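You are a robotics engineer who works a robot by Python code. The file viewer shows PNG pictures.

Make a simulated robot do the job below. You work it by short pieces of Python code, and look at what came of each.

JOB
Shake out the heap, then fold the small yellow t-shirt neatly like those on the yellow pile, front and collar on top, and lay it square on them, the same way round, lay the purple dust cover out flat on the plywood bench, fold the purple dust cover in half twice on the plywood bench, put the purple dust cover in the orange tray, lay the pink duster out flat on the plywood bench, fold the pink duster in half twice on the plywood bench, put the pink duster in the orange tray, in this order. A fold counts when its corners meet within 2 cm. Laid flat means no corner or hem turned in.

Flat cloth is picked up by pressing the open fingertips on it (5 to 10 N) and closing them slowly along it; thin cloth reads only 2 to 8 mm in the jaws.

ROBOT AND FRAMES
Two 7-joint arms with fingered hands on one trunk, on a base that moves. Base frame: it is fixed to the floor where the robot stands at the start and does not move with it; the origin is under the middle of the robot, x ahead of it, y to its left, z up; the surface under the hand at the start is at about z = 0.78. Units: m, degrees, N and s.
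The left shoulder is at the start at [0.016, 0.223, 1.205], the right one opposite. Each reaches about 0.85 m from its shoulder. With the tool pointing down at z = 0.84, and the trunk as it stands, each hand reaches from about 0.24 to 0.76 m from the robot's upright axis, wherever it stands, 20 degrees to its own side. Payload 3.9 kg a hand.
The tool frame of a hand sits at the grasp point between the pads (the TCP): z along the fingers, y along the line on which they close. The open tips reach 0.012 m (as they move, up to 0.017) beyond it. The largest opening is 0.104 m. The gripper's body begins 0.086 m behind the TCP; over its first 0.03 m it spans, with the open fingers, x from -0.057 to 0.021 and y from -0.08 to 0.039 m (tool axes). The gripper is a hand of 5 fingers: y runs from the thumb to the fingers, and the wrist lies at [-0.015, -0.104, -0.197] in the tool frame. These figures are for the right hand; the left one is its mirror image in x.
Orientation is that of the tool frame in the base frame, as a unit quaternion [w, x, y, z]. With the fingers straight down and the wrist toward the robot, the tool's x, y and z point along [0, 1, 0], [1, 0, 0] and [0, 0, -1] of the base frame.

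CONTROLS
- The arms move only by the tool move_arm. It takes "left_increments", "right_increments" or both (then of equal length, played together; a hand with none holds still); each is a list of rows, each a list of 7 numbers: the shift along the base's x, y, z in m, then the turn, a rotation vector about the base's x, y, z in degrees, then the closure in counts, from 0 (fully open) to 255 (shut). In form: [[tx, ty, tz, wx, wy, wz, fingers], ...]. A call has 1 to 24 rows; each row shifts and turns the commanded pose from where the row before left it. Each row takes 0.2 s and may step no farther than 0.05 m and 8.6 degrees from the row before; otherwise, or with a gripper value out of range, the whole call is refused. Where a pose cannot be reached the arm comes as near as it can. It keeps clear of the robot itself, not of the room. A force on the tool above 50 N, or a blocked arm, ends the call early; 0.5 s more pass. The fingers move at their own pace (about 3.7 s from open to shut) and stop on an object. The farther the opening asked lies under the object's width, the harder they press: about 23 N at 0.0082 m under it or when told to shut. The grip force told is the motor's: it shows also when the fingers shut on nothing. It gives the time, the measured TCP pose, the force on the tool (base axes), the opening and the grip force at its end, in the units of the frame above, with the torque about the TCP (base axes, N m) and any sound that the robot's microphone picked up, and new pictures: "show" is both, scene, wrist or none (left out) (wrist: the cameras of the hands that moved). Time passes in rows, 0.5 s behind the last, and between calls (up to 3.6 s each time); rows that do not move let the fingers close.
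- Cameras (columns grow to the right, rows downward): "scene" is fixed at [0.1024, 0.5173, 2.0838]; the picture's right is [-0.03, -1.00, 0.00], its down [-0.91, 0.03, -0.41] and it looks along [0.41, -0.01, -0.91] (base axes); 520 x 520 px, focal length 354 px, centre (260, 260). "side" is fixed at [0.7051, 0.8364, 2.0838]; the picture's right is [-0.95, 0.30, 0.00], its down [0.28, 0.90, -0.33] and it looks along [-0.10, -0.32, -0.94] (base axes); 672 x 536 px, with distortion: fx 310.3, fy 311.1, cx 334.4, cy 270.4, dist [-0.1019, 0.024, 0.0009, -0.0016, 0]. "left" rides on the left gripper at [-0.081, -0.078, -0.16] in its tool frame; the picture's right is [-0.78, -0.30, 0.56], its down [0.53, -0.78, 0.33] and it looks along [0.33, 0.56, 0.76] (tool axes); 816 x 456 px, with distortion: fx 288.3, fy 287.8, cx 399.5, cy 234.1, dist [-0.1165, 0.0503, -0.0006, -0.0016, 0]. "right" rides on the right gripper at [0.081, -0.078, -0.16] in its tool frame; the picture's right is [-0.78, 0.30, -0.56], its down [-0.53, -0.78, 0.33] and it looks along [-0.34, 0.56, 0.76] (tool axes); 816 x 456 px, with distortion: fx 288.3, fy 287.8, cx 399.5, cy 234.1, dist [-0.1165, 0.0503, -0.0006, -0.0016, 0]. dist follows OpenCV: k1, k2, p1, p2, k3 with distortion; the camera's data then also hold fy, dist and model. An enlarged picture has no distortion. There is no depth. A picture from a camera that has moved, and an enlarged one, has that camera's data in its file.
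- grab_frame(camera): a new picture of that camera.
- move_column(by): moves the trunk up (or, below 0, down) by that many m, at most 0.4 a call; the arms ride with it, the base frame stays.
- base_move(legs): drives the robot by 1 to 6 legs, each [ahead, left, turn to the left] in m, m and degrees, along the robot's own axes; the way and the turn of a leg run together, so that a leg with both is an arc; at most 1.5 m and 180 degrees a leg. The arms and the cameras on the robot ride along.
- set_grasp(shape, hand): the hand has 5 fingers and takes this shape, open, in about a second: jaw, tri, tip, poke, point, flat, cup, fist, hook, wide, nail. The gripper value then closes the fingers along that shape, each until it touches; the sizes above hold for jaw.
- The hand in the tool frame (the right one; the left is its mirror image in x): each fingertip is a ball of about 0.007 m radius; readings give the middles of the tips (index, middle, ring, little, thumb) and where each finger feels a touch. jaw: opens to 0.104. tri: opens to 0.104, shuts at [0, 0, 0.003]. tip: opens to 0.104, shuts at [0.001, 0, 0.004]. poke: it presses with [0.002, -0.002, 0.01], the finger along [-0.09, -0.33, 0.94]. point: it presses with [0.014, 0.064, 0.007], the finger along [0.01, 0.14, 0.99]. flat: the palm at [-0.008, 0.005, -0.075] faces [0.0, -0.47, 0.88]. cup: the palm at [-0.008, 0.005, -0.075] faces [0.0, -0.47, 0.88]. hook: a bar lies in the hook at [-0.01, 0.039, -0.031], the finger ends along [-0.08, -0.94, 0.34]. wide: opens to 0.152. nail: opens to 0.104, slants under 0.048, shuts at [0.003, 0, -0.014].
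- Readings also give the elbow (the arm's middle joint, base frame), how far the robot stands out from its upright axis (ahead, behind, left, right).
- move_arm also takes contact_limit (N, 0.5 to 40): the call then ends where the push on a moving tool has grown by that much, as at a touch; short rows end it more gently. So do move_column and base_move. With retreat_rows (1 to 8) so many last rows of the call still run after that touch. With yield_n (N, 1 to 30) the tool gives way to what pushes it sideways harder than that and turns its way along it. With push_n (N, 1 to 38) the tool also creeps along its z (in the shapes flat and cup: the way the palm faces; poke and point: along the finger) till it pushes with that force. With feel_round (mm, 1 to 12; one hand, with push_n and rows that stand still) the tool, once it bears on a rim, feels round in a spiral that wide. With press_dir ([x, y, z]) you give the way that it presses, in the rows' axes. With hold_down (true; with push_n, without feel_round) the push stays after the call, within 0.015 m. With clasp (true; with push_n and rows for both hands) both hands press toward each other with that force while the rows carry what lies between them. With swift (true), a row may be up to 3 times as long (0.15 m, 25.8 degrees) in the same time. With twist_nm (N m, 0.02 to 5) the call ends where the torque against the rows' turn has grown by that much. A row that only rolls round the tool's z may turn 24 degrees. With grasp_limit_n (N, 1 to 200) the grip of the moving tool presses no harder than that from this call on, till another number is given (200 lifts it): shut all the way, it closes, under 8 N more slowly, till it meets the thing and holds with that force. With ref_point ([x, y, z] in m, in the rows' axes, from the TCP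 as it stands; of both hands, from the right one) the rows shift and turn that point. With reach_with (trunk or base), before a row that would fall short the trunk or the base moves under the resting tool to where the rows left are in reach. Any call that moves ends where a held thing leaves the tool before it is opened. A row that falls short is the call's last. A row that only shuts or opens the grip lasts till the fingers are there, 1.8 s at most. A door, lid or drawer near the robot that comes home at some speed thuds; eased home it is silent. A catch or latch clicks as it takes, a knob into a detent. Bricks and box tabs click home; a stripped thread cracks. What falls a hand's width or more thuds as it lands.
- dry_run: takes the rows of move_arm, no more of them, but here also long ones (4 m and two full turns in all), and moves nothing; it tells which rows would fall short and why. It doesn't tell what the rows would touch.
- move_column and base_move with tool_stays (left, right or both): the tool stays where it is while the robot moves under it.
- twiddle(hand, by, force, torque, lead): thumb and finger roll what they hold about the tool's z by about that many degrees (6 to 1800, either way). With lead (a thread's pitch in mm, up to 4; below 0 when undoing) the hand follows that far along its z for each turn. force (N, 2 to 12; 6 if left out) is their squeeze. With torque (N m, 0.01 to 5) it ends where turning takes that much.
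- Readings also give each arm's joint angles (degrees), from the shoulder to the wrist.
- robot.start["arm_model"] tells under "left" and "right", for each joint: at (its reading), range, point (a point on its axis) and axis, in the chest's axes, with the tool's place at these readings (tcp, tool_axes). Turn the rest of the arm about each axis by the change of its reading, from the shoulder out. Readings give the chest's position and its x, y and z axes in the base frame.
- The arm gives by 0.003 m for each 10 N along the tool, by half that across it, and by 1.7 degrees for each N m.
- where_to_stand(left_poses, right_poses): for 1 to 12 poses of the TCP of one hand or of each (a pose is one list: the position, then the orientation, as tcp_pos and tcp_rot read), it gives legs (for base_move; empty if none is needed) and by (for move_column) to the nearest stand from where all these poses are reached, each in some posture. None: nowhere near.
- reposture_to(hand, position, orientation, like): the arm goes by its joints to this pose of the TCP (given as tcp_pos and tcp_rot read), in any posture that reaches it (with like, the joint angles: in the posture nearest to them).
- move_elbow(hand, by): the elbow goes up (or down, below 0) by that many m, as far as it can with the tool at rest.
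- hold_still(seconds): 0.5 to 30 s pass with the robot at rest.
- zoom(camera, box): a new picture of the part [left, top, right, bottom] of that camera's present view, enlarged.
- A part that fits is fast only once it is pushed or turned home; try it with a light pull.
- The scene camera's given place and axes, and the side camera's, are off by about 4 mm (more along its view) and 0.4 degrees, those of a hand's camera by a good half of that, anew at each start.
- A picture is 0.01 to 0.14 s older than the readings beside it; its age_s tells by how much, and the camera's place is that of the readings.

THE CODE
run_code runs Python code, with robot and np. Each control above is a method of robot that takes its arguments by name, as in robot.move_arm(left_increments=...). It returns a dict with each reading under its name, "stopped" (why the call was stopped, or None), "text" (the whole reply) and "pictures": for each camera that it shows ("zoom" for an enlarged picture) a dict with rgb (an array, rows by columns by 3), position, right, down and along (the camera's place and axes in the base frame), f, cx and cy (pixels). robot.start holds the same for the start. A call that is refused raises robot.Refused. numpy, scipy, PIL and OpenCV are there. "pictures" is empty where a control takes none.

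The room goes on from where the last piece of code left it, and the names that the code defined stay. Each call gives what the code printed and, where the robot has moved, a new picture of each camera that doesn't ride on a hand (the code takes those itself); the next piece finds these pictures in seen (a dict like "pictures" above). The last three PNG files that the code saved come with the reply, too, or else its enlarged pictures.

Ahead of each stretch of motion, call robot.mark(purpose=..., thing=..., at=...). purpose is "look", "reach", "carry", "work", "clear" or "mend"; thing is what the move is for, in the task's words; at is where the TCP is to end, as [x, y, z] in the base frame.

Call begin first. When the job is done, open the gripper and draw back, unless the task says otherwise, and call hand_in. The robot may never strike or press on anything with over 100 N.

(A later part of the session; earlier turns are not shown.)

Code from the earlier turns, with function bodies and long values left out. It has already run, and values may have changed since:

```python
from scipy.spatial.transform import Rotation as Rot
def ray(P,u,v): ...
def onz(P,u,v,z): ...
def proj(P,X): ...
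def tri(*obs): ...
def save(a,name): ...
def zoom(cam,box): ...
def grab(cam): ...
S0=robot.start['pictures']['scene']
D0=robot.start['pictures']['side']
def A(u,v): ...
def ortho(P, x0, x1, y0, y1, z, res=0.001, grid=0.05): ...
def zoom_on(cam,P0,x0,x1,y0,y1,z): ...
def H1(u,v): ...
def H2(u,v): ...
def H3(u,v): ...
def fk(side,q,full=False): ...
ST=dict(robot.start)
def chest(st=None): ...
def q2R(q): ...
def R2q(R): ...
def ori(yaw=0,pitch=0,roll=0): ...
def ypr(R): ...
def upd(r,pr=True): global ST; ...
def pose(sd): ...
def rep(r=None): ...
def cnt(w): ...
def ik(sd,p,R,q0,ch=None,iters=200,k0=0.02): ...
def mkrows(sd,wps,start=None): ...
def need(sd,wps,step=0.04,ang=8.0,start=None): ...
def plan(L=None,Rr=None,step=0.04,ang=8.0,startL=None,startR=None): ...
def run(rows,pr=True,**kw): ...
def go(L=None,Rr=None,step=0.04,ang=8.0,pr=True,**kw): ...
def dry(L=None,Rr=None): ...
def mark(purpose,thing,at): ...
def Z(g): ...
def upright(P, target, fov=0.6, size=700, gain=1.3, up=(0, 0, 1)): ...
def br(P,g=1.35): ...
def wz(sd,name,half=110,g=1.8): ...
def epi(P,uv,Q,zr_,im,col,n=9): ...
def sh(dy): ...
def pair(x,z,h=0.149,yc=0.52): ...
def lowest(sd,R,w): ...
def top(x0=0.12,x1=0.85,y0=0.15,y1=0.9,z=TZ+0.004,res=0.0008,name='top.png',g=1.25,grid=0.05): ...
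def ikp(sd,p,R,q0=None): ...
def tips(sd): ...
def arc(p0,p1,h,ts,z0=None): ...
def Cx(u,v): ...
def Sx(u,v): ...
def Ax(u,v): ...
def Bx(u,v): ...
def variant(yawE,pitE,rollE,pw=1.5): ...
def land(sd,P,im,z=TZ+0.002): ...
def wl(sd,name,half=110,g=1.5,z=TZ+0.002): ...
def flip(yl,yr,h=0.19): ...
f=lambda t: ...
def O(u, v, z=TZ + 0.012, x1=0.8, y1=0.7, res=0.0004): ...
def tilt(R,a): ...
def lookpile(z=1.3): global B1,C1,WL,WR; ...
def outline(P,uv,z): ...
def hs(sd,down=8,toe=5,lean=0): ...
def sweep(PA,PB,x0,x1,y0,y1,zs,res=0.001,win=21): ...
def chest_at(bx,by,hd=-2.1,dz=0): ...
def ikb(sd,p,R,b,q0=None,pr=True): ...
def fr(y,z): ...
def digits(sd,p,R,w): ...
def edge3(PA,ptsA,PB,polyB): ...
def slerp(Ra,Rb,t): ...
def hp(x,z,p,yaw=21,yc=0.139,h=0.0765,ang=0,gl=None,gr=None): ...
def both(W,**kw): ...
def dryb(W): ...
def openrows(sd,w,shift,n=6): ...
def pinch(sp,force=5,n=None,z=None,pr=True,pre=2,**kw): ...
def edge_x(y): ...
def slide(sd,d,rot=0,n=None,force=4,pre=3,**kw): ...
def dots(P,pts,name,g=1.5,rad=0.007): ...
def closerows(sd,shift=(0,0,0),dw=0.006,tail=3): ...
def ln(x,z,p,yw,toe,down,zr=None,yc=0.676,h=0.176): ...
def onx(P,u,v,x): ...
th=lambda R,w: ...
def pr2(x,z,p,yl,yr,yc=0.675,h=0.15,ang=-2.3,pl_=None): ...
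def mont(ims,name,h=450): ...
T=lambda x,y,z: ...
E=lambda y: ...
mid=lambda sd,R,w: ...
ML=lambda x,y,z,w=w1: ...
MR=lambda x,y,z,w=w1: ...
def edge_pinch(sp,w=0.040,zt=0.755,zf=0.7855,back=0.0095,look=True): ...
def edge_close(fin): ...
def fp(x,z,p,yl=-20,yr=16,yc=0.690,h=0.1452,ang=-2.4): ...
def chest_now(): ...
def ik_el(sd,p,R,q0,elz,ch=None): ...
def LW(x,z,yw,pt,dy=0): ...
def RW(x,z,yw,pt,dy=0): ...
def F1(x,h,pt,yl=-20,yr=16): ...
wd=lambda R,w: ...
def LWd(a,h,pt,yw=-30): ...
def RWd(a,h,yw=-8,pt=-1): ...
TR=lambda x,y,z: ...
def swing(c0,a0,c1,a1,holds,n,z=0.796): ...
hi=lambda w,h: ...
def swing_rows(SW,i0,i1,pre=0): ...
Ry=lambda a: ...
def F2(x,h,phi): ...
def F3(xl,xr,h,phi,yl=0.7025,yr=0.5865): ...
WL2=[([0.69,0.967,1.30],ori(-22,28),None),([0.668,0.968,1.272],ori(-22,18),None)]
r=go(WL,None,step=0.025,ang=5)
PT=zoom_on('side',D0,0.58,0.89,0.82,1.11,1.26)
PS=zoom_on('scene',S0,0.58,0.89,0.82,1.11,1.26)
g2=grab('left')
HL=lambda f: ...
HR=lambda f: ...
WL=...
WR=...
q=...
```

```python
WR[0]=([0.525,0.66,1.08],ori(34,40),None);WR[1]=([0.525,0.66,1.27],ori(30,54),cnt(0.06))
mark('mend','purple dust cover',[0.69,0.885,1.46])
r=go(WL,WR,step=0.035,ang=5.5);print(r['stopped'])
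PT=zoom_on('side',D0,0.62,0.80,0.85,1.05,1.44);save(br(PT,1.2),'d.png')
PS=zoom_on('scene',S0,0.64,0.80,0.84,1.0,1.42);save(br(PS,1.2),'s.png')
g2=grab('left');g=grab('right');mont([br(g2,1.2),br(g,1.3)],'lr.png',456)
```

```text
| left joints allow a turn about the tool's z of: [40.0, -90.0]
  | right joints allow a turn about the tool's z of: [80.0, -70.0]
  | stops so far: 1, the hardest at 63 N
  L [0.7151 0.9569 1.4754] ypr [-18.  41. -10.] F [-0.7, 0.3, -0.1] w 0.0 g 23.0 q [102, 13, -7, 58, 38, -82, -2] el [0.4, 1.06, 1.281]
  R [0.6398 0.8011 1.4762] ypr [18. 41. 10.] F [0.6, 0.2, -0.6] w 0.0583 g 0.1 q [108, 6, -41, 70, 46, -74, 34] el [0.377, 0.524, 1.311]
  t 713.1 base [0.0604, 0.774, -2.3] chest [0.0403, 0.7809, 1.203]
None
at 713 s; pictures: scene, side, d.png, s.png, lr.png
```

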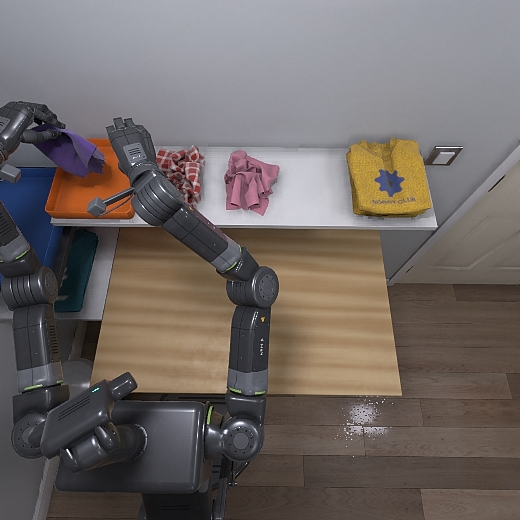

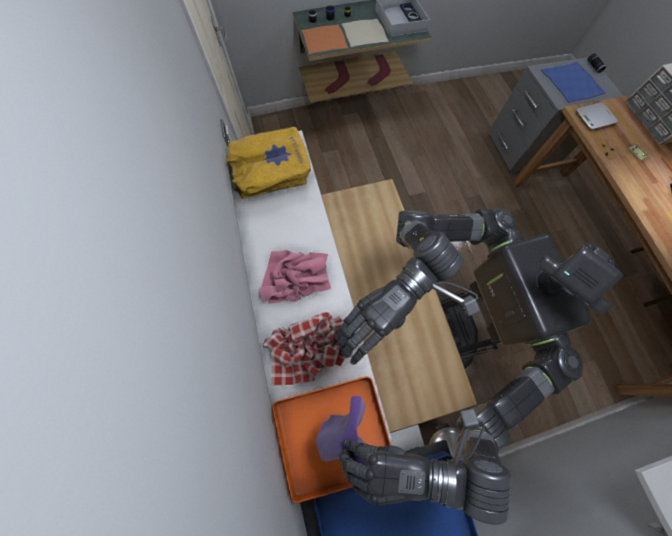

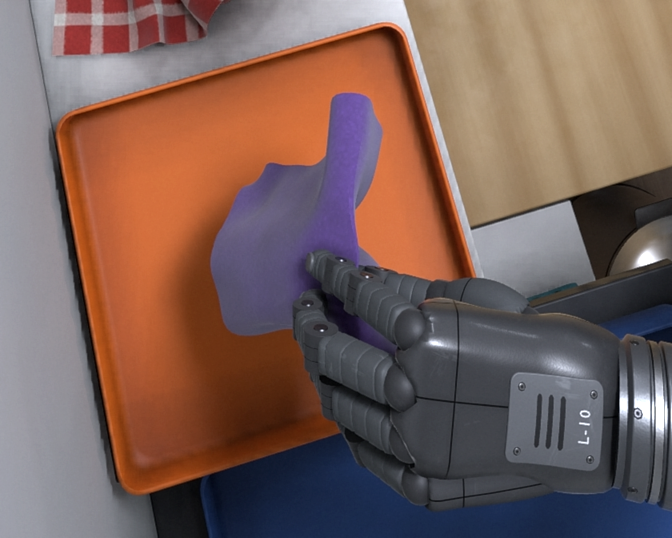

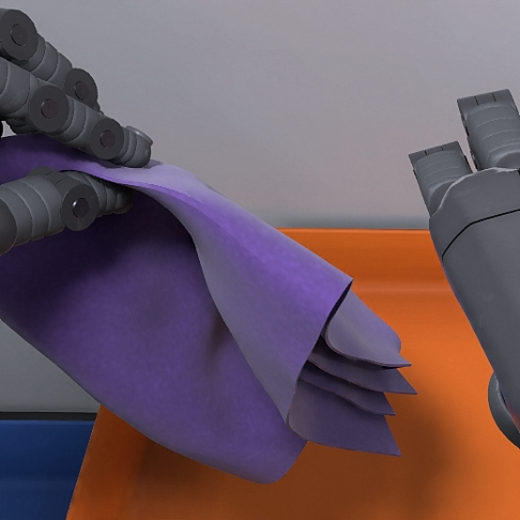

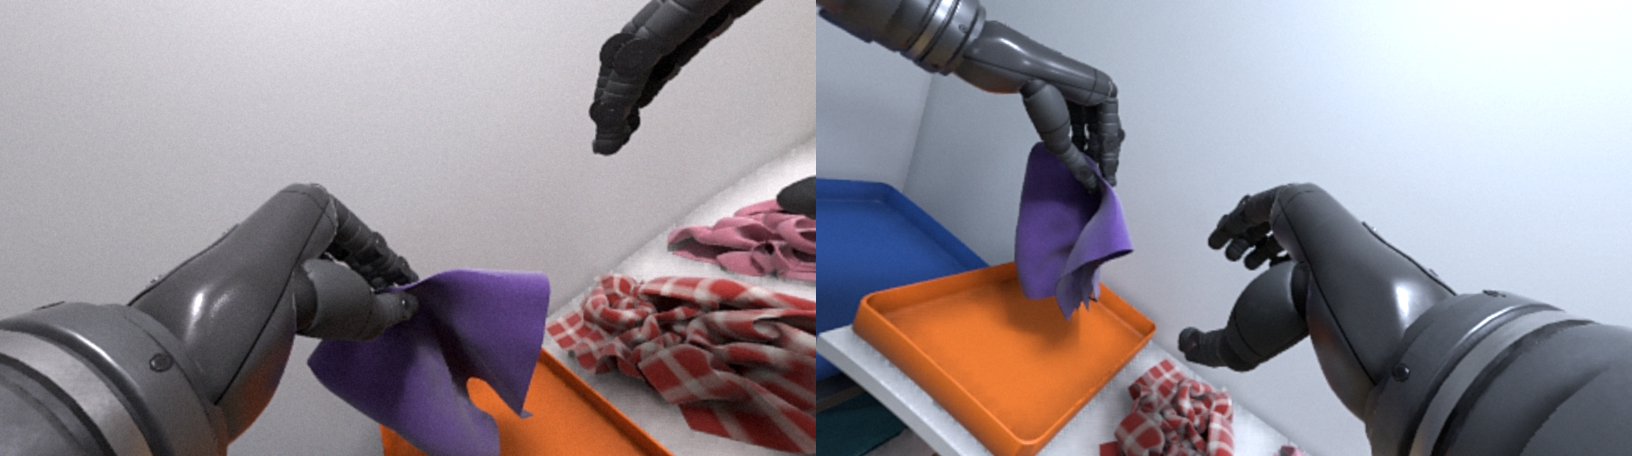

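```python
print(rep())
```

```text
L [0.7151 0.9569 1.4754] ypr [-18.  41. -10.] F [-0.7, 0.3, -0.1] w 0.0 g 23.0 q [102, 13, -7, 58, 38, -82, -2] el [0.4, 1.06, 1.281]
  R [0.6398 0.8011 1.4762] ypr [18. 41. 10.] F [0.6, 0.2, -0.6] w 0.0583 g 0.1 q [108, 6, -41, 70, 46, -74, 34] el [0.377, 0.524, 1.311]
  t 713.1 base [0.0604, 0.774, -2.3] chest [0.0403, 0.7809, 1.203]
None
at 713 s; pictures: none, as the robot has not moved
```

```python
g=grab('right');g2=grab('left')
X=np.array([0.70,0.93,1.42])
def zat(cam,P0,X,h):
    u,v=proj(P0,X);H,W=P0['rgb'].shape[:2]
    return zoom(cam,[max(0,u-h),max(0,v-h),min(W,u+h),min(H,v+h)])
PS=zat('scene',S0,X,60);PT=zat('side',D0,X,50)
print(PS['rgb'].shape,PT['rgb'].shape)
mont([PS['rgb'],PT['rgb']],'a.png',h=640)
save(g['rgb'],'b.png');save(g2['rgb'],'c.png')
for nm,P in (('PS',PS),('PT',PT),('g',g),('g2',g2)):
    print(nm,proj(P,[0.7151,0.9569,1.4754]).round(),proj(P,[0.69,0.885,1.44]).round())
```

```text
(520, 520, 3) (538, 672, 3)
PS [166. 166.] [327. 248.]
PT [330. 383.] [328. 138.]
g [283. 176.] [312. 249.]
g2 [404. 287.] [531. 279.]
at 715 s; pictures: a.png, b.png, c.png
```

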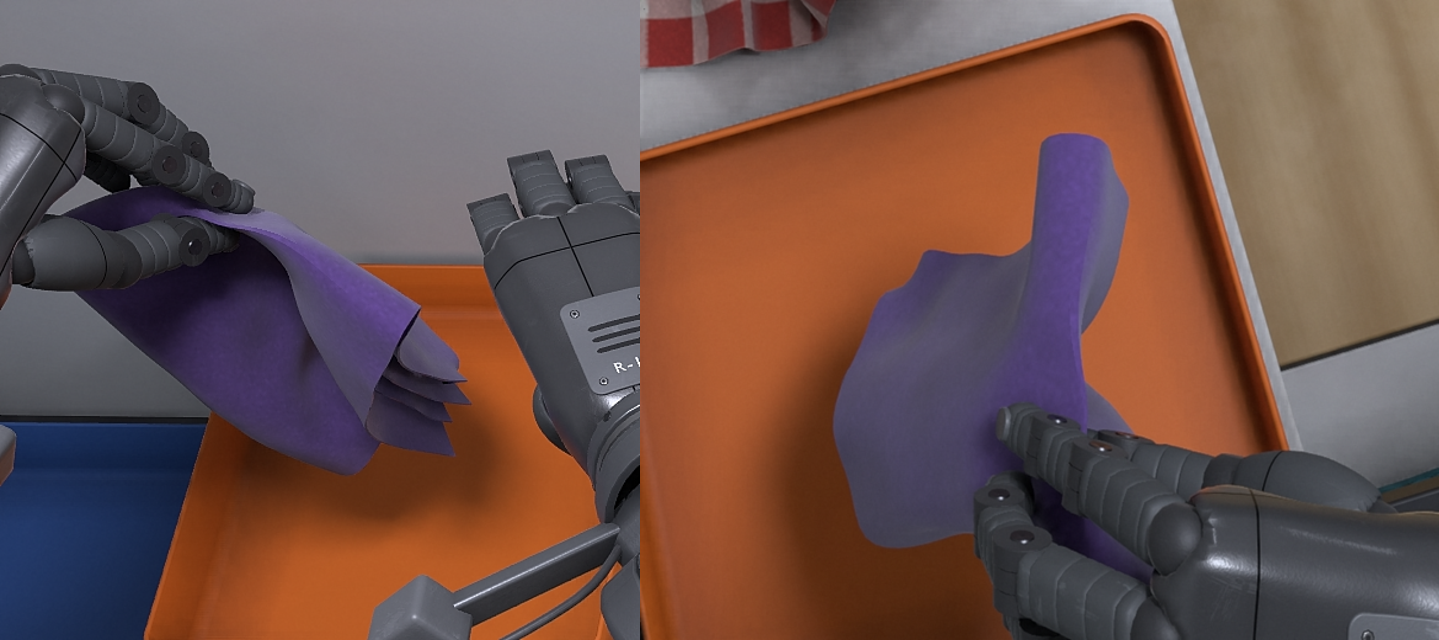

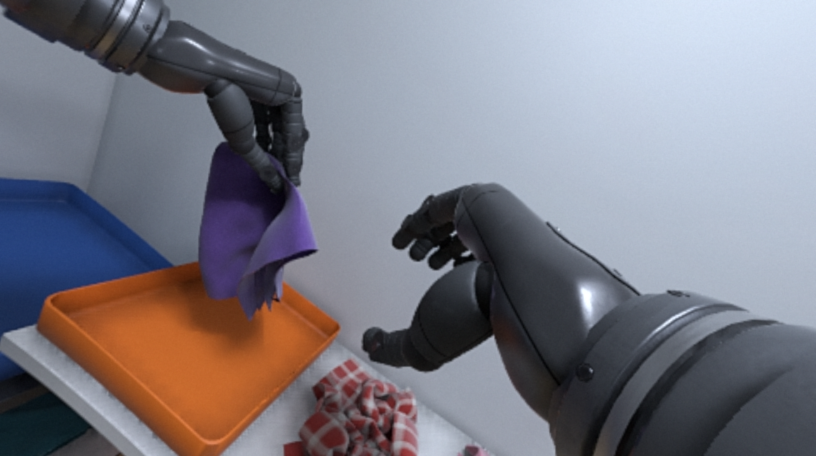

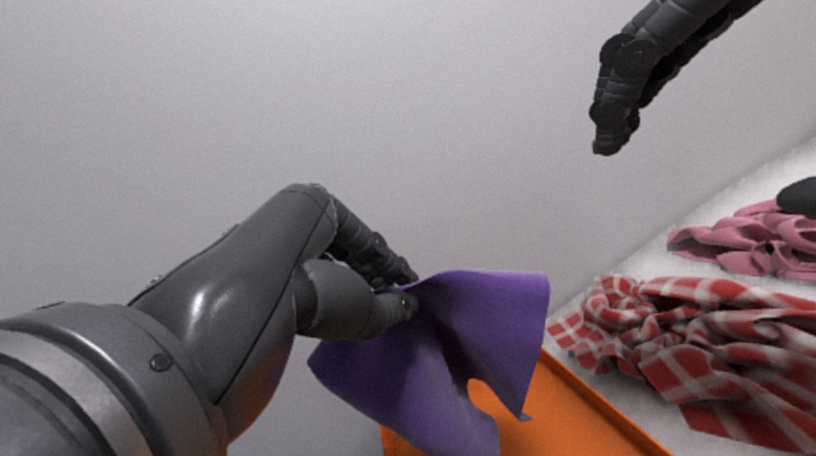

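```python
ZR=zoom('right',[190,130,360,330]);ZL=zoom('left',[380,240,600,456])
mont([ZR['rgb']*1.5,ZL['rgb']*1.5],'a.png',h=750)
print(ZR['rgb'].shape,ZL['rgb'].shape)
PS2=zat('scene',S0,np.array([0.70,0.90,1.41]),32)
mont([PS2['rgb']*1.4],'b.png',h=900);print(PS2['rgb'].shape)
```

```text
(453, 816, 3) (453, 816, 3)
(520, 520, 3)
at 715 s; pictures: b.png
```

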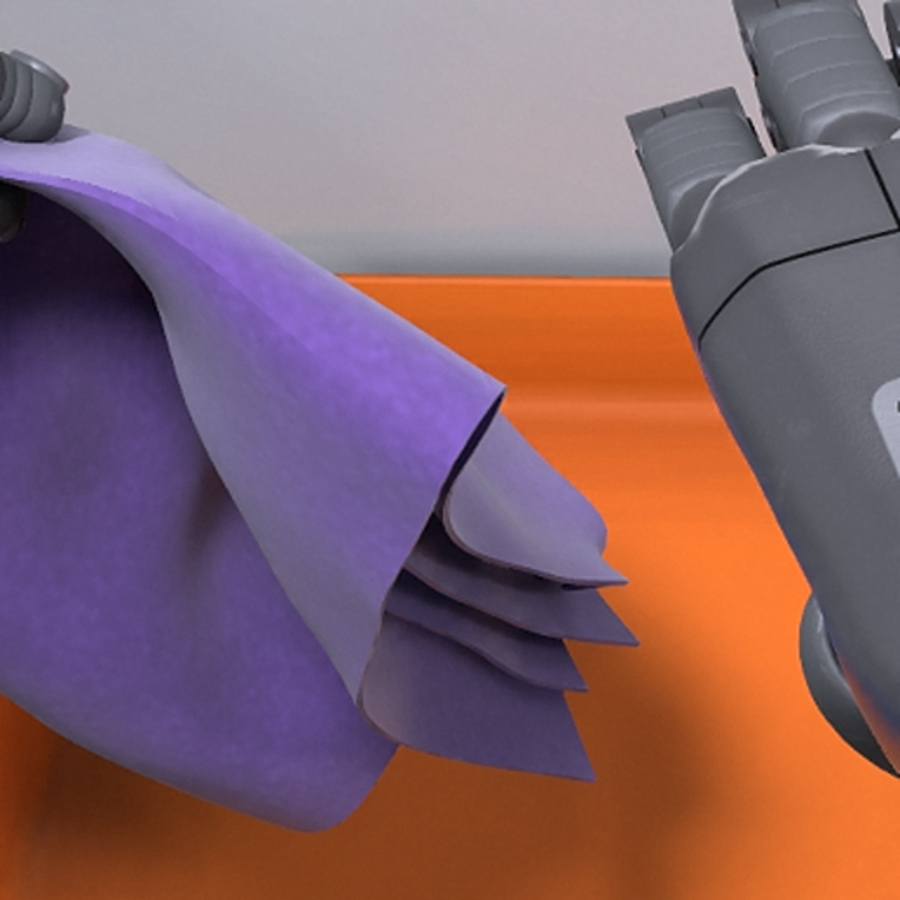

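View a.png

```text
The path a.png is not an absolute path, it should start with `/`. Maybe you meant /a.png?
```

```python
save(np.clip(ZR['rgb']*1.4,0,255),'r1.png');save(np.clip(ZL['rgb']*1.5,0,255),'l1.png')
ZR2=zoom('right',[230,220,370,298]);save(np.clip(ZR2['rgb']*1.5,0,255),'r2.png')
```

```text
at 715 s; pictures: r1.png, l1.png, r2.png
```

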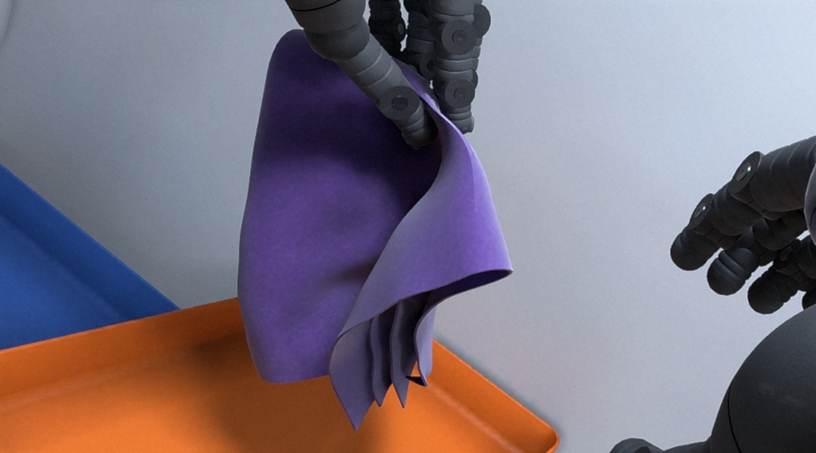

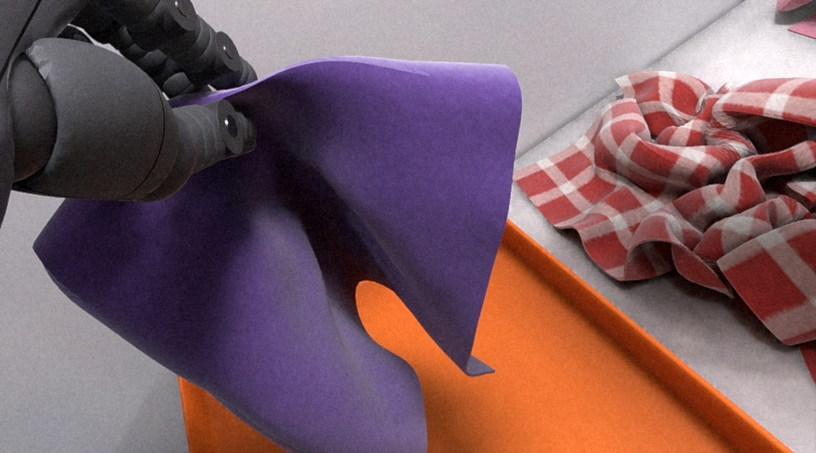

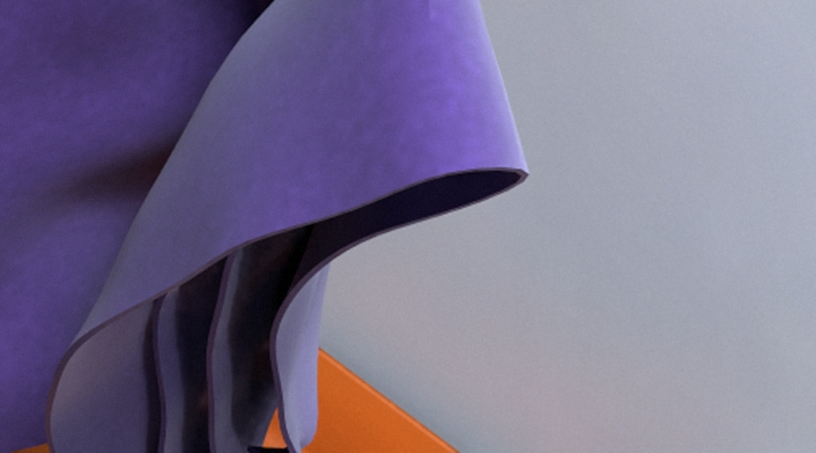

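```python
k=520/900
print('crest end',tri((ZR,512,270),(ZL,516,68),(PS2,505*k,388*k)))
print('corner1 (near outer)',tri((ZR,357,429),(PS2,594*k,779*k)))
print('corner2',tri((ZR,380,406),(PS2,586*k,690*k)))
print('corner3',tri((ZR,403,406),(PS2,638*k,644*k)))
print('corner4',tri((ZR,425,386),(PS2,627*k,582*k)))
print('corner1 L',tri((ZR,357,429),(ZL,494,371)))
print('bend near',tri((ZR,331,365),(PS2,360*k,705*k),(ZL,468,372)))
print('pinch',proj(ZR,[0.7151,0.9569,1.4754]),proj(ZL,[0.7151,0.9569,1.4754]))
print(ZR['position'],ZL['position'])
print('left end?',tri((ZR,295,30),(ZL,35,248)))
print('far-left corner',tri((ZR,265,380),(PS2,320*k,830*k)))
digits('left',*pose('left')[:2],0.0) if False else None
```

```text
crest end (array([0.6847, 0.8762, 1.443 ]), [0.0024, 0.0028, 0.0015])
corner1 (near outer) (array([0.7096, 0.9181, 1.312 ]), [0.0012, 0.0012])
corner2 (array([0.7286, 0.9214, 1.3146]), [0.0013, 0.0013])
corner3 (array([0.7429, 0.9157, 1.3105]), [0.0018, 0.0018])
corner4 (array([0.7391, 0.9082, 1.3327]), [0.0015, 0.0015])
corner1 L (array([0.7173, 0.9247, 1.3021]), [0.0024, 0.0024])
bend near (array([0.692 , 0.9387, 1.3495]), [0.0025, 0.0047, 0.0049])
pinch [433.6518 108.7987] [226.7198  91.96  ]
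[0.4611 0.7955 1.5536] [0.5367 0.9607 1.5531]
left end? (array([0.7111, 1.0355, 1.4707]), [0.0011, 0.0011])
far-left corner (array([0.6898, 0.961 , 1.3232]), [0.001, 0.001])
at 715 s; pictures: none, as the robot has not moved
```

```python
k2=538/640
def PTp(u,v): return ((u-640)*k2,v*k2)
for nm,(u,v),z in (('end far',(1040,142),1.437),('end near',(1110,145),1.437),('mid far',(1033,240),1.455),('mid near',(1095,240),1.455),('b far',(1020,310),1.47),('b near',(1082,320),1.47)):
    print(nm,np.round(onz(PT,*PTp(u,v),z),4))
print('crease end',tri((ZL,430,72),(PS2,180*k,215*k)))
print('left tcp in PT',proj(PT,pose('left')[0])/k2+[640,0])
print(tips('left') if callable(tips) else '')
def frame(u,v,alpha,tilt):
    u=np.array(u,float);u/=np.linalg.norm(u);v=np.array(v,float);v-=u*(v@u);v/=np.linalg.norm(v);n=np.cross(v,u)
    R=np.stack([u,n,v],1)
    R=Rot.from_rotvec(-u*np.radians(tilt)).as_matrix()@R
    R=Rot.from_rotvec(R[:,1]*np.radians(alpha)).as_matrix()@R
    return R,u,n,v
for al in (0,15,25):
  for tl in (5,15):
    R,u,n,v=frame([0.27,0.83,0.49],[0.06,0.5,-0.86],al,tl)
    for sh in ([0,0,0],[-0.05,-0.02,-0.01]):
        p=np.array([0.685,0.876,1.443])+0.02*u+0.02*v+sh
        print(al,tl,R[:,2].round(2),R[:,1].round(2),end=' ');ikb('right',p,R,(0.0604,0.774,-2.3,0.075))
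```

```text
end far [0.6849 0.8799 1.437 ]
end near [0.6634 0.8876 1.437 ]
mid far [0.6965 0.9049 1.455 ]
mid near [0.678  0.9107 1.455 ]
b far [0.7065 0.9203 1.47  ]
b near [0.6896 0.9285 1.47  ]
crease end (array([0.6823, 0.9083, 1.4709]), [0.0114, 0.0114])
left tcp in PT [1032.1966  455.6231]
[[0.7185 0.948  1.4756]
 [0.7273 0.964  1.4744]
 [0.727  0.9818 1.4719]
 [0.7279 0.9997 1.4794]
 [0.7107 0.9587 1.4659]]
0 5 [ 0.14  0.47 -0.87] [ 0.95 -0.3  -0.01] r [0.692 0.902 1.435] [124, -22, -44, 3, 49, -75, 57] err 0.054 4.8 el [0.32 0.68 1.45] wr [0.56 0.78 1.6 ]
0 5 [ 0.14  0.47 -0.87] [ 0.95 -0.3  -0.01] r [0.642 0.882 1.425] [113, -11, -52, 45, 53, -91, 75] err 0.0 0.0 el [0.37 0.62 1.41] wr [0.51 0.81 1.59]
0 15 [ 0.3   0.41 -0.86] [ 0.91 -0.38  0.14] r [0.692 0.902 1.435] [119, -22, -54, 20, 46, -78, 69] err 0.004 0.3 el [0.33 0.68 1.43] wr [0.53 0.85 1.58]
0 15 [ 0.3   0.41 -0.86] [ 0.91 -0.38  0.14] r [0.642 0.882 1.425] [111, -9, -56, 55, 45, -92, 83] err 0.0 0.0 el [0.37 0.61 1.39] wr [0.48 0.83 1.57]
15 5 [ 0.21  0.67 -0.72] [ 0.95 -0.3  -0.01] r [0.692 0.902 1.435] [109, -12, -46, 39, 49, -76, 77] err 0.0 0.0 el [0.37 0.62 1.39] wr [0.55 0.79 1.57]
15 5 [ 0.21  0.67 -0.72] [ 0.95 -0.3  -0.01] r [0.642 0.882 1.425] [103, -3, -49, 64, 51, -85, 88] err 0.0 0.0 el [0.39 0.57 1.36] wr [0.5  0.77 1.56]
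15 15 [ 0.36  0.61 -0.7 ] [ 0.91 -0.38  0.14] r [0.692 0.902 1.435] [105, -10, -50, 51, 39, -77, 85] err 0.0 0.0 el [0.38 0.61 1.37] wr [0.52 0.81 1.55]
15 15 [ 0.36  0.61 -0.7 ] [ 0.91 -0.38  0.14] r [0.642 0.882 1.425] [101, -3, -51, 72, 40, -87, 93] err 0.0 0.0 el [0.39 0.57 1.35] wr [0.47 0.79 1.54]
25 5 [ 0.24  0.78 -0.58] [ 0.95 -0.3  -0.01] r [0.692 0.902 1.435] [101, -7, -45, 53, 46, -72, 86] err 0.0 0.0 el [0.39 0.6  1.35] wr [0.54 0.77 1.54]
25 5 [ 0.24  0.78 -0.58] [ 0.95 -0.3  -0.01] r [0.642 0.882 1.425] [97, 0, -46, 73, 46, -81, 95] err 0.0 0.0 el [0.4  0.55 1.32] wr [0.49 0.75 1.53]
25 15 [ 0.39  0.72 -0.57] [ 0.91 -0.38  0.14] r [0.692 0.902 1.435] [98, -6, -47, 62, 35, -73, 92] err 0.0 0.0 el [0.39 0.59 1.33] wr [0.52 0.79 1.52]
25 15 [ 0.39  0.72 -0.57] [ 0.91 -0.38  0.14] r [0.642 0.882 1.425] [94, 0, -48, 80, 35, -82, 98] err 0.0 0.0 el [0.4  0.56 1.31] wr [0.47 0.77 1.51]
at 715 s; pictures: none, as the robot has not moved
```

```python
Rg,u,n,v=frame([0.33,0.80,0.49],[0.06,0.5,-0.86],20,5)
pg=np.array([0.683,0.878,1.443])+0.021*u+0.019*v
print(pg,n,Rg[:,2])
mark('reach','purple dust cover',pg.tolist())
r=robot.move_column(by=0.075,tool_stays='left');upd(r)
W=[(pg-0.06*Rg[:,2],Rg,cnt(0.048))]
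dry(None,W)
```

```text
[0.6911 0.9045 1.437 ] [ 0.9414 -0.316  -0.1181] [ 0.2475  0.7201 -0.6482]
  | stops so far: 1, the hardest at 63 N
  L [0.714  0.957  1.4749] ypr [-19.  41. -10.] F [-0.8, 0.0, 0.2] w 0.0 g 23.0 q [87, 14, -5, 72, 39, -81, -1] el [0.402, 1.068, 1.279]
  R [0.6394 0.801  1.55  ] ypr [18. 41. 10.] F [0.1, 0.0, -0.5] w 0.0583 g 0.0 q [102, -2, -27, 69, 35, -79, 26] el [0.38, 0.561, 1.362]
  t 716.5 base [0.0604, 0.774, -2.3] chest [0.0348, 0.7813, 1.2777]
every row is in reach
at 717 s; pictures: scene, side
```

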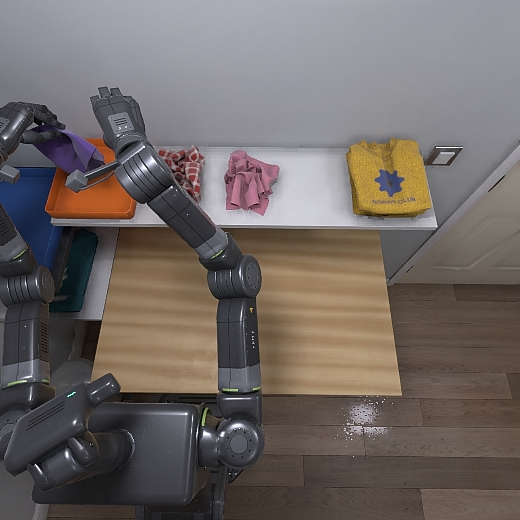

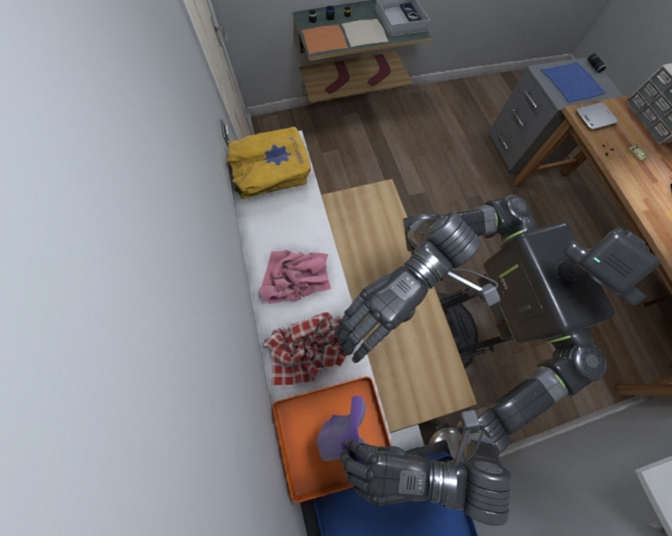

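```python
r=go(None,W,step=0.03,ang=6)
g=grab('right');g2=grab('left')
import cv2
def ov(P,pts,gain=1.3):
    im=np.clip(P['rgb']*gain,0,255).astype(np.uint8).copy()
    for X,c in pts:
        u_,v_=proj(P,X);cv2.circle(im,(int(round(u_)),int(round(v_))),4,c,-1)
    return im
def ovp(pg,Rg,w): return [(pg,(255,255,0)),(pg+th(Rg,w),(0,255,0)),(pg+Rg@[0.006,w/2+.007,.004],(255,0,0)),(pg+Rg@[-0.011,w/2+.007,.004],(255,0,0))]
pts=ovp(pg,Rg,0.048)
PT=zat('side',D0,pg,40)
def zw(cam,P0,X,h):
    u_,v_=proj(P0,X);H,W_=P0['rgb'].shape[:2];hv=h*H/W_
    return zoom(cam,[max(0,u_-h),max(0,v_-hv),min(W_,u_+h),min(H,v_+hv)])
ZR=zw('right',g,pg,150);ZL=zw('left',g2,pg,200)
save(ov(PT,pts),'a.png');save(ov(ZR,pts),'b.png');save(ov(ZL,pts),'c.png')
```

```text
| right joints allow a turn about the tool's z of: [20.0, -100.0]
  | stops so far: 1, the hardest at 63 N
  L [0.7141 0.9566 1.4751] ypr [-19.  41. -10.] F [-0.6, 0.1, 0.0] w 0.0 g 23.1 q [87, 14, -5, 72, 39, -81, -1] el [0.402, 1.068, 1.279]
  R [0.6765 0.8603 1.4761] ypr [-21.  -3.  49.] F [0.3, 0.1, -0.6] w 0.048 g 0.1 q [112, -2, -56, 47, 62, -76, 86] el [0.361, 0.571, 1.412]
  t 720.2 base [0.0604, 0.774, -2.3] chest [0.0349, 0.7814, 1.2766]
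at 720 s; pictures: scene, side, a.png, b.png, c.png
```

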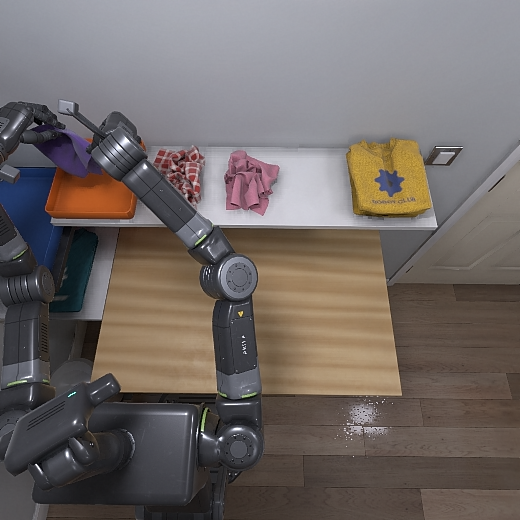

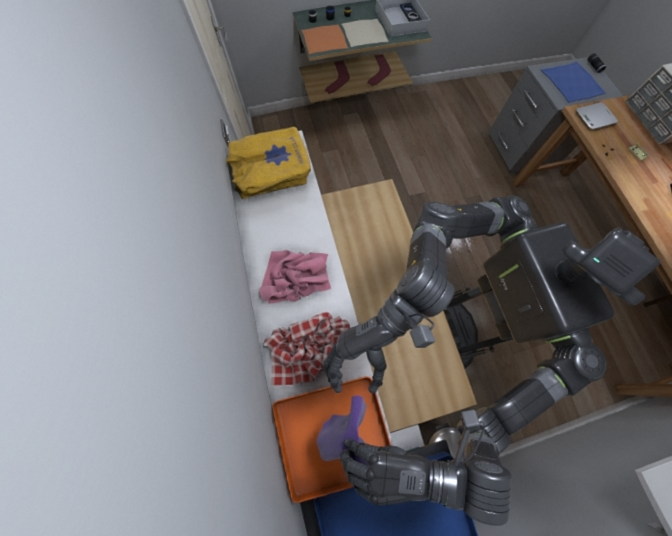

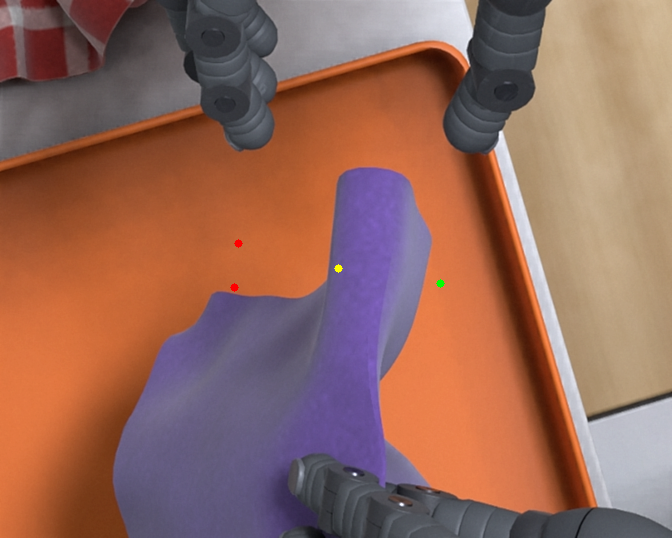

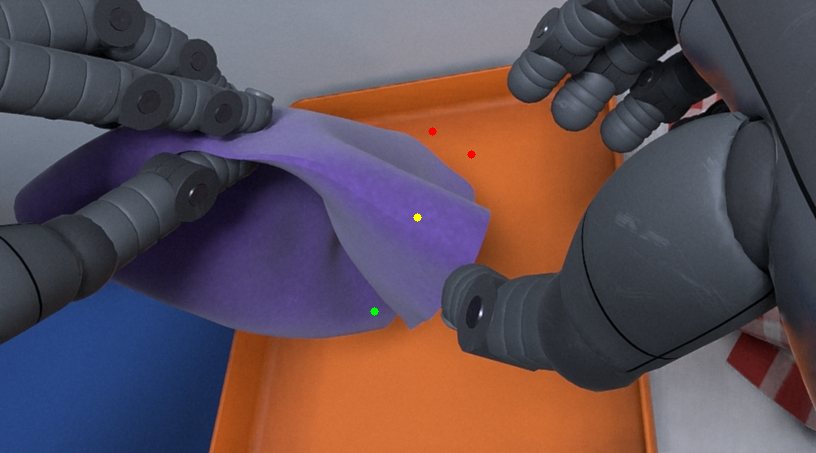

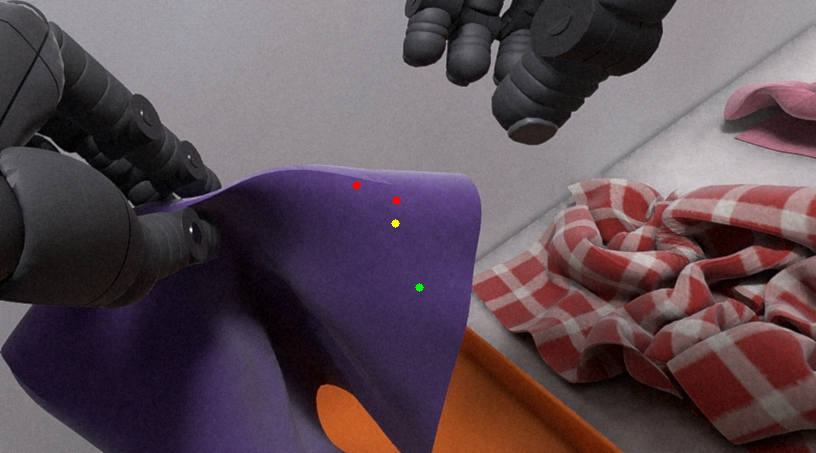

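```python
pg2=pg-0.002*n-0.002*u
mark('reach','purple dust cover',pg2.tolist())
r=go(None,[(pg2,Rg,cnt(0.044),4),(pg2,Rg,cnt(0.02),2),(pg2,Rg,255,3)],step=0.02)
g=grab('right');g2=grab('left')
ZR=zw('right',g,pg,150);ZL=zw('left',g2,pg,200)
save(ov(ZR,[]),'b.png');save(ov(ZL,[]),'c.png')
```

```text
| right joints allow a turn about the tool's z of: [20.0, -100.0]
  | stops so far: 1, the hardest at 63 N
  L [0.7139 0.9567 1.4751] ypr [-19.  41. -10.] F [-1.6, 0.2, -0.4] w 0.0 g 22.8 q [87, 14, -5, 72, 39, -81, -1] el [0.402, 1.068, 1.28]
  R [0.6886 0.904  1.4367] ypr [-21.  -2.  50.] F [0.6, 0.3, -0.2] w 0.0074 g 22.9 q [115, -4, -74, 46, 73, -65, 92] el [0.357, 0.585, 1.419]
  t 723.8 base [0.0604, 0.774, -2.3] chest [0.0349, 0.7817, 1.277]
at 724 s; pictures: scene, side, b.png, c.png
```

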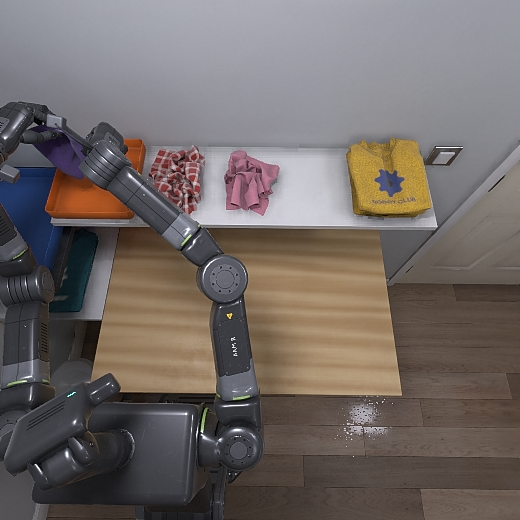

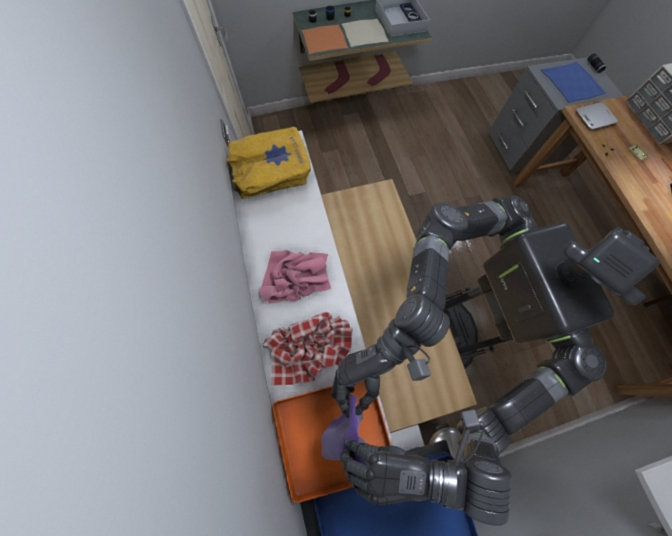

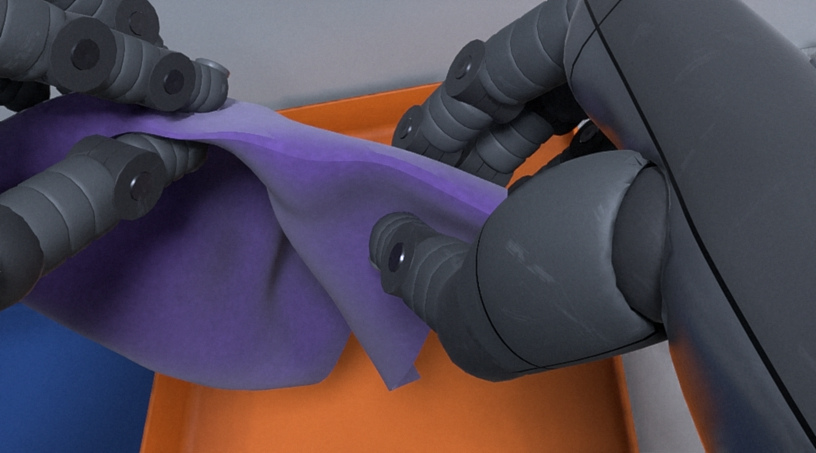

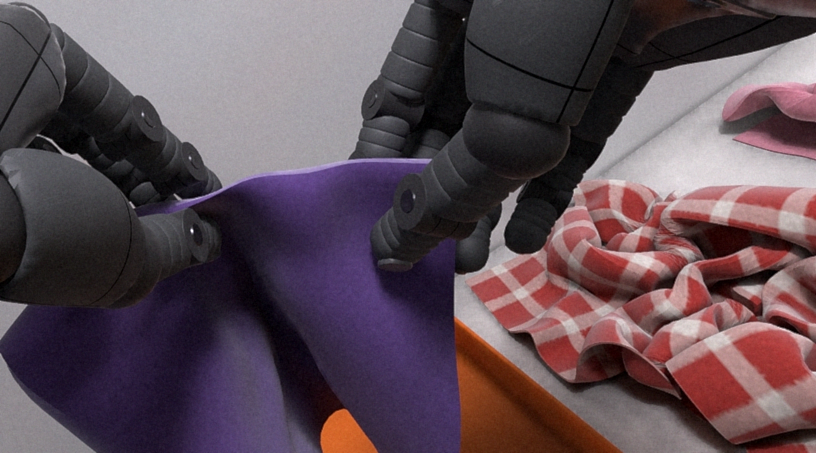

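```python
cl=[(140,213),(165,210),(190,203),(235,185),(300,168),(370,162),(428,162)]
cr=np.array([(60,128),(110,133),(160,138),(215,135),(270,143),(320,158),(380,165),(440,185),(500,215)],float)
tt=np.linspace(0,len(cr)-1,200);cd=np.stack([np.interp(tt,range(len(cr)),cr[:,i]) for i in (0,1)],1)
C=[]
for a in cl:
    b=min(((sum(tri((ZL,*a),(ZR,*c))[1]),tuple(c)) for c in cd));X=tri((ZL,*a),(ZR,*b[1]))[0];C.append(X);print(a,np.round(b[1]),X.round(4),b[0])
for sd in ('left','right'):
    t=tips(sd);c=(t[4]+(t[0]+t[1])/2)/2;print(sd,c.round(4),[round(float(np.linalg.norm(X-c)),3) for X in C])
```

```text
(140, 213) [ 64. 128.] [0.7031 0.9737 1.4867] 0.0
(165, 210) [102. 132.] [0.703  0.9665 1.4826] 0.0
(190, 203) [136. 136.] [0.7016 0.9585 1.4804] 0.0
(235, 185) [203. 136.] [0.7    0.943  1.4774] 0.0
(300, 168) [293. 150.] [0.695  0.9225 1.4718] 0.0
(370, 162) [391. 169.] [0.6918 0.902  1.461 ] 0.0002
(428, 162) [464. 197.] [0.6858 0.8869 1.4524] 0.0002
left [0.7156 0.9571 1.4702] [0.027, 0.02, 0.017, 0.022, 0.04, 0.061, 0.078]
right [0.6917 0.904  1.4355] [0.087, 0.079, 0.071, 0.058, 0.041, 0.026, 0.025]
at 724 s; pictures: none, as the robot has not moved
```

```python
pl,Rl=pose('left')
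d=np.array([0.22,0.856,0.466])+0.22*np.array([0.06,0.47,-0.88]);d/=np.linalg.norm(d);dS=d
mark('work','purple dust cover',(pl+0.055*d).tolist())
r=go([(pl,Rl,255,2),(pl+0.03*d,Rl,255,5)],None,grasp_limit_n=1.5,contact_limit=8)
g=grab('right');g2=grab('left')
c=(pose('left')[0]*2+pose('right')[0])/3
ZR=zw('right',g,c,170);ZL=zw('left',g2,c,220)
save(ov(ZR,[]),'b.png');save(ov(ZL,[]),'c.png')
```

```text
| left joints allow a turn about the tool's z of: [50.0, -100.0]
  | stops so far: 1, the hardest at 63 N
  L [0.7211 0.9812 1.4814] ypr [-19.  41. -10.] F [-3.5, -6.3, -3.1] w 0.0 g 2.1 q [89, 16, -4, 67, 41, -81, -5] el [0.399, 1.078, 1.292]
  R [0.688  0.907  1.4375] ypr [-21.  -2.  50.] F [2.8, 6.7, 2.3] w 0.0038 g 22.6 q [115, -4, -74, 46, 74, -65, 92] el [0.357, 0.587, 1.419]
  t 725.8 base [0.0604, 0.774, -2.3] chest [0.0349, 0.7819, 1.277]
at 726 s; pictures: scene, side, b.png, c.png
```

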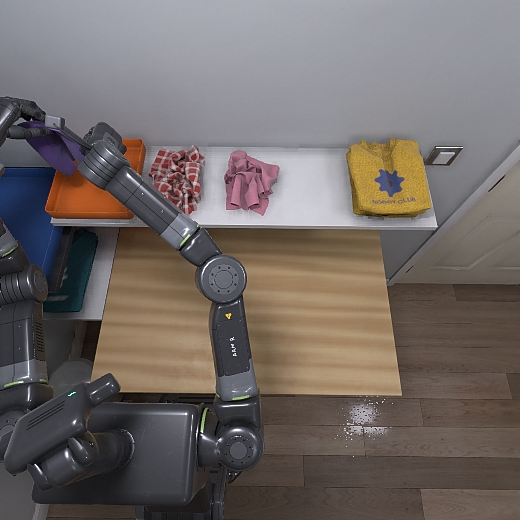

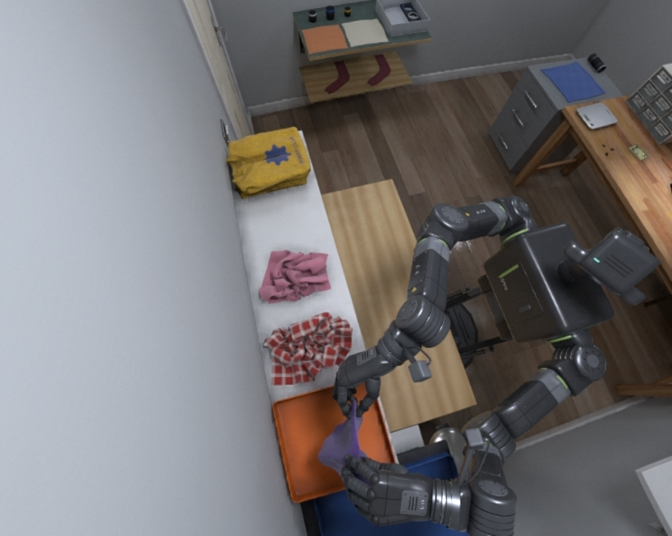

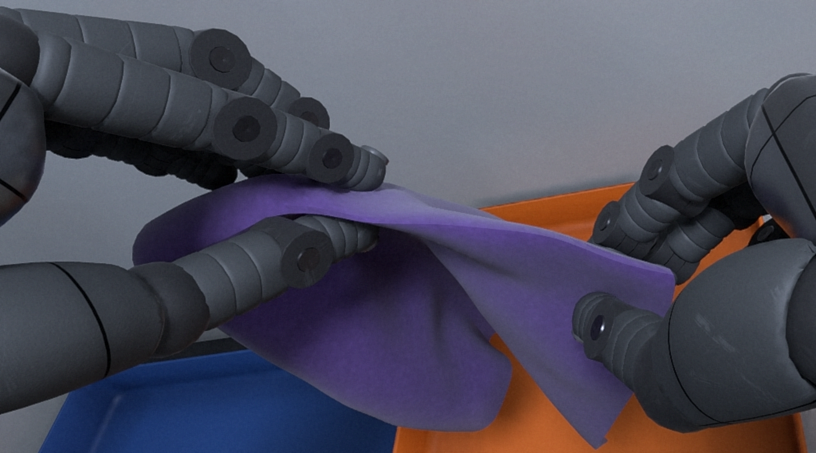

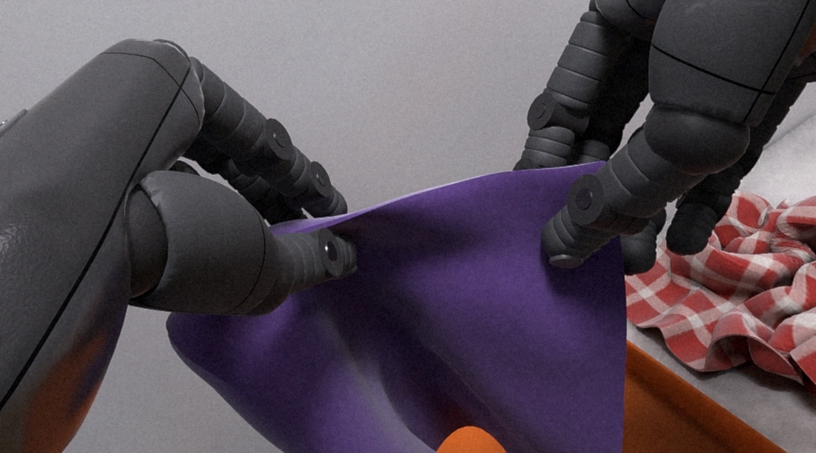

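```python
X,e=tri((ZR,135,250),(ZL,168,325));print('left end',X,e,np.linalg.norm(X-pose('left')[0]))
def curve(cl,cr,PA,PB):
    cr=np.array(cr,float);tt=np.linspace(0,len(cr)-1,200);cd=np.stack([np.interp(tt,range(len(cr)),cr[:,i]) for i in (0,1)],1);C=[]
    for a in cl:
        b=min(((sum(tri((PA,*a),(PB,*c))[1]),tuple(c)) for c in cd));X=tri((PA,*a),(PB,*b[1]))[0];C.append(X);print(a,np.round(b[1]),X.round(4),b[0])
    for sd in ('left','right'):
        t=tips(sd);c=(t[4]+(t[0]+t[1])/2)/2;print(sd,c.round(4),[round(float(np.linalg.norm(X-c)),3) for X in C])
    return C
C=curve([(275,233),(300,230),(330,224),(360,214),(420,194),(500,173),(560,168),(605,163)],[(200,225),(260,205),(310,203),(350,215),(400,225),(470,226),(520,228),(600,250),(670,272)],ZL,ZR)
print(tips('left'),tips('right'));print(r['text'])
```

```text
left end [0.7126 1.0461 1.4819] [0.0021, 0.0021] 0.0654510765043533
(275, 233) [234. 214.] [0.7053 0.9975 1.4931] 0.0002
(300, 230) [282. 204.] [0.7119 0.9899 1.486 ] 0.0002
(330, 224) [325. 207.] [0.7115 0.9794 1.4813] 0.0002
(360, 214) [359. 217.] [0.7066 0.9685 1.4801] 0.0
(420, 194) [435. 226.] [0.7015 0.9467 1.4758] 0.0
(500, 173) [545. 235.] [0.6977 0.9179 1.4665] 0.0004
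(560, 168) [622. 257.] [0.6923 0.8988 1.4571] 0.0
(605, 163) [670. 272.] [0.6869 0.8863 1.4525] 0.0014
left [0.7203 0.98   1.4748] [0.029, 0.017, 0.011, 0.019, 0.038, 0.067, 0.088, 0.102]
right [0.6908 0.9078 1.4363] [0.107, 0.098, 0.087, 0.076, 0.056, 0.033, 0.023, 0.027]
[[0.7237 0.9725 1.4818]
 [0.7309 0.9887 1.4788]
 [0.7332 1.0058 1.4771]
 [0.7345 1.0238 1.4853]
 [0.7133 0.9793 1.4694]] [[0.7015 0.9109 1.441 ]
 [0.6942 0.8999 1.4263]
 [0.6834 0.8899 1.4161]
 [0.6791 0.8705 1.4119]
 [0.6838 0.9102 1.439 ]]
clock: 725.8
left_tcp_pos: [0.7211, 0.9812, 1.4814]
left_tcp_rot: [0.331, 0.777, 0.519, 0.135]
left_wrist_force: [-3.5, -6.3, -3.1]
left_ft_torque: [0.0, 0.01, 0.04]
left_width: 0.0
left_gripper_force: 2.1
left_shape: jaw
left_fingertips: [[-0.0067, 0.0042, 0.0044], [0.0112, 0.0035, 0.0046], [0.0277, -0.0001, 0.0007], [0.0433, 0.0018, -0.0114], [-0.0034, -0.013, 0.0053]]
left_joint angles: [89.0, 16.1, -4.0, 67.4, 41.3, -80.9, -4.6]
left_elbow: [0.399, 1.078, 1.292]
right_tcp_pos: [0.688, 0.907, 1.4375]
right_tcp_rot: [-0.253, 0.751, 0.509, 0.337]
right_wrist_force: [2.8, 6.7, 2.3]
right_ft_torque: [0.05, -0.1, -0.01]
right_width: 0.0038
right_gripper_force: 22.6
right_shape: jaw
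right_fingertips: [[0.0084, 0.0111, 0.0039], [-0.0112, 0.0087, 0.0036], [-0.0277, 0.0026, 0.0003], [-0.0435, 0.0056, -0.0121], [0.002, -0.0051, 0.0003]]
right_joint angles: [114.9, -4.3, -73.9, 45.5, 73.5, -64.7, 92.1]
right_elbow: [0.357, 0.587, 1.419]
left joints allow a turn about the tool's z of: [50.0, -100.0]
trunk travel left (down, up): [-0.391, 0.0]
robot x, y, heading: [0.0604, 0.774, -2.3]
stands out: [0.68, 0.3, 0.39, 0.28]
chest position: [0.0349, 0.7819, 1.277]
chest axes: [[0.9992, -0.0405, -0.0027], [0.0405, 0.9992, -0.0015], [0.0028, 0.0014, 1.0]]
stops so far: 1, the hardest at 63 N
at 726 s; pictures: none, as the robot has not moved
```

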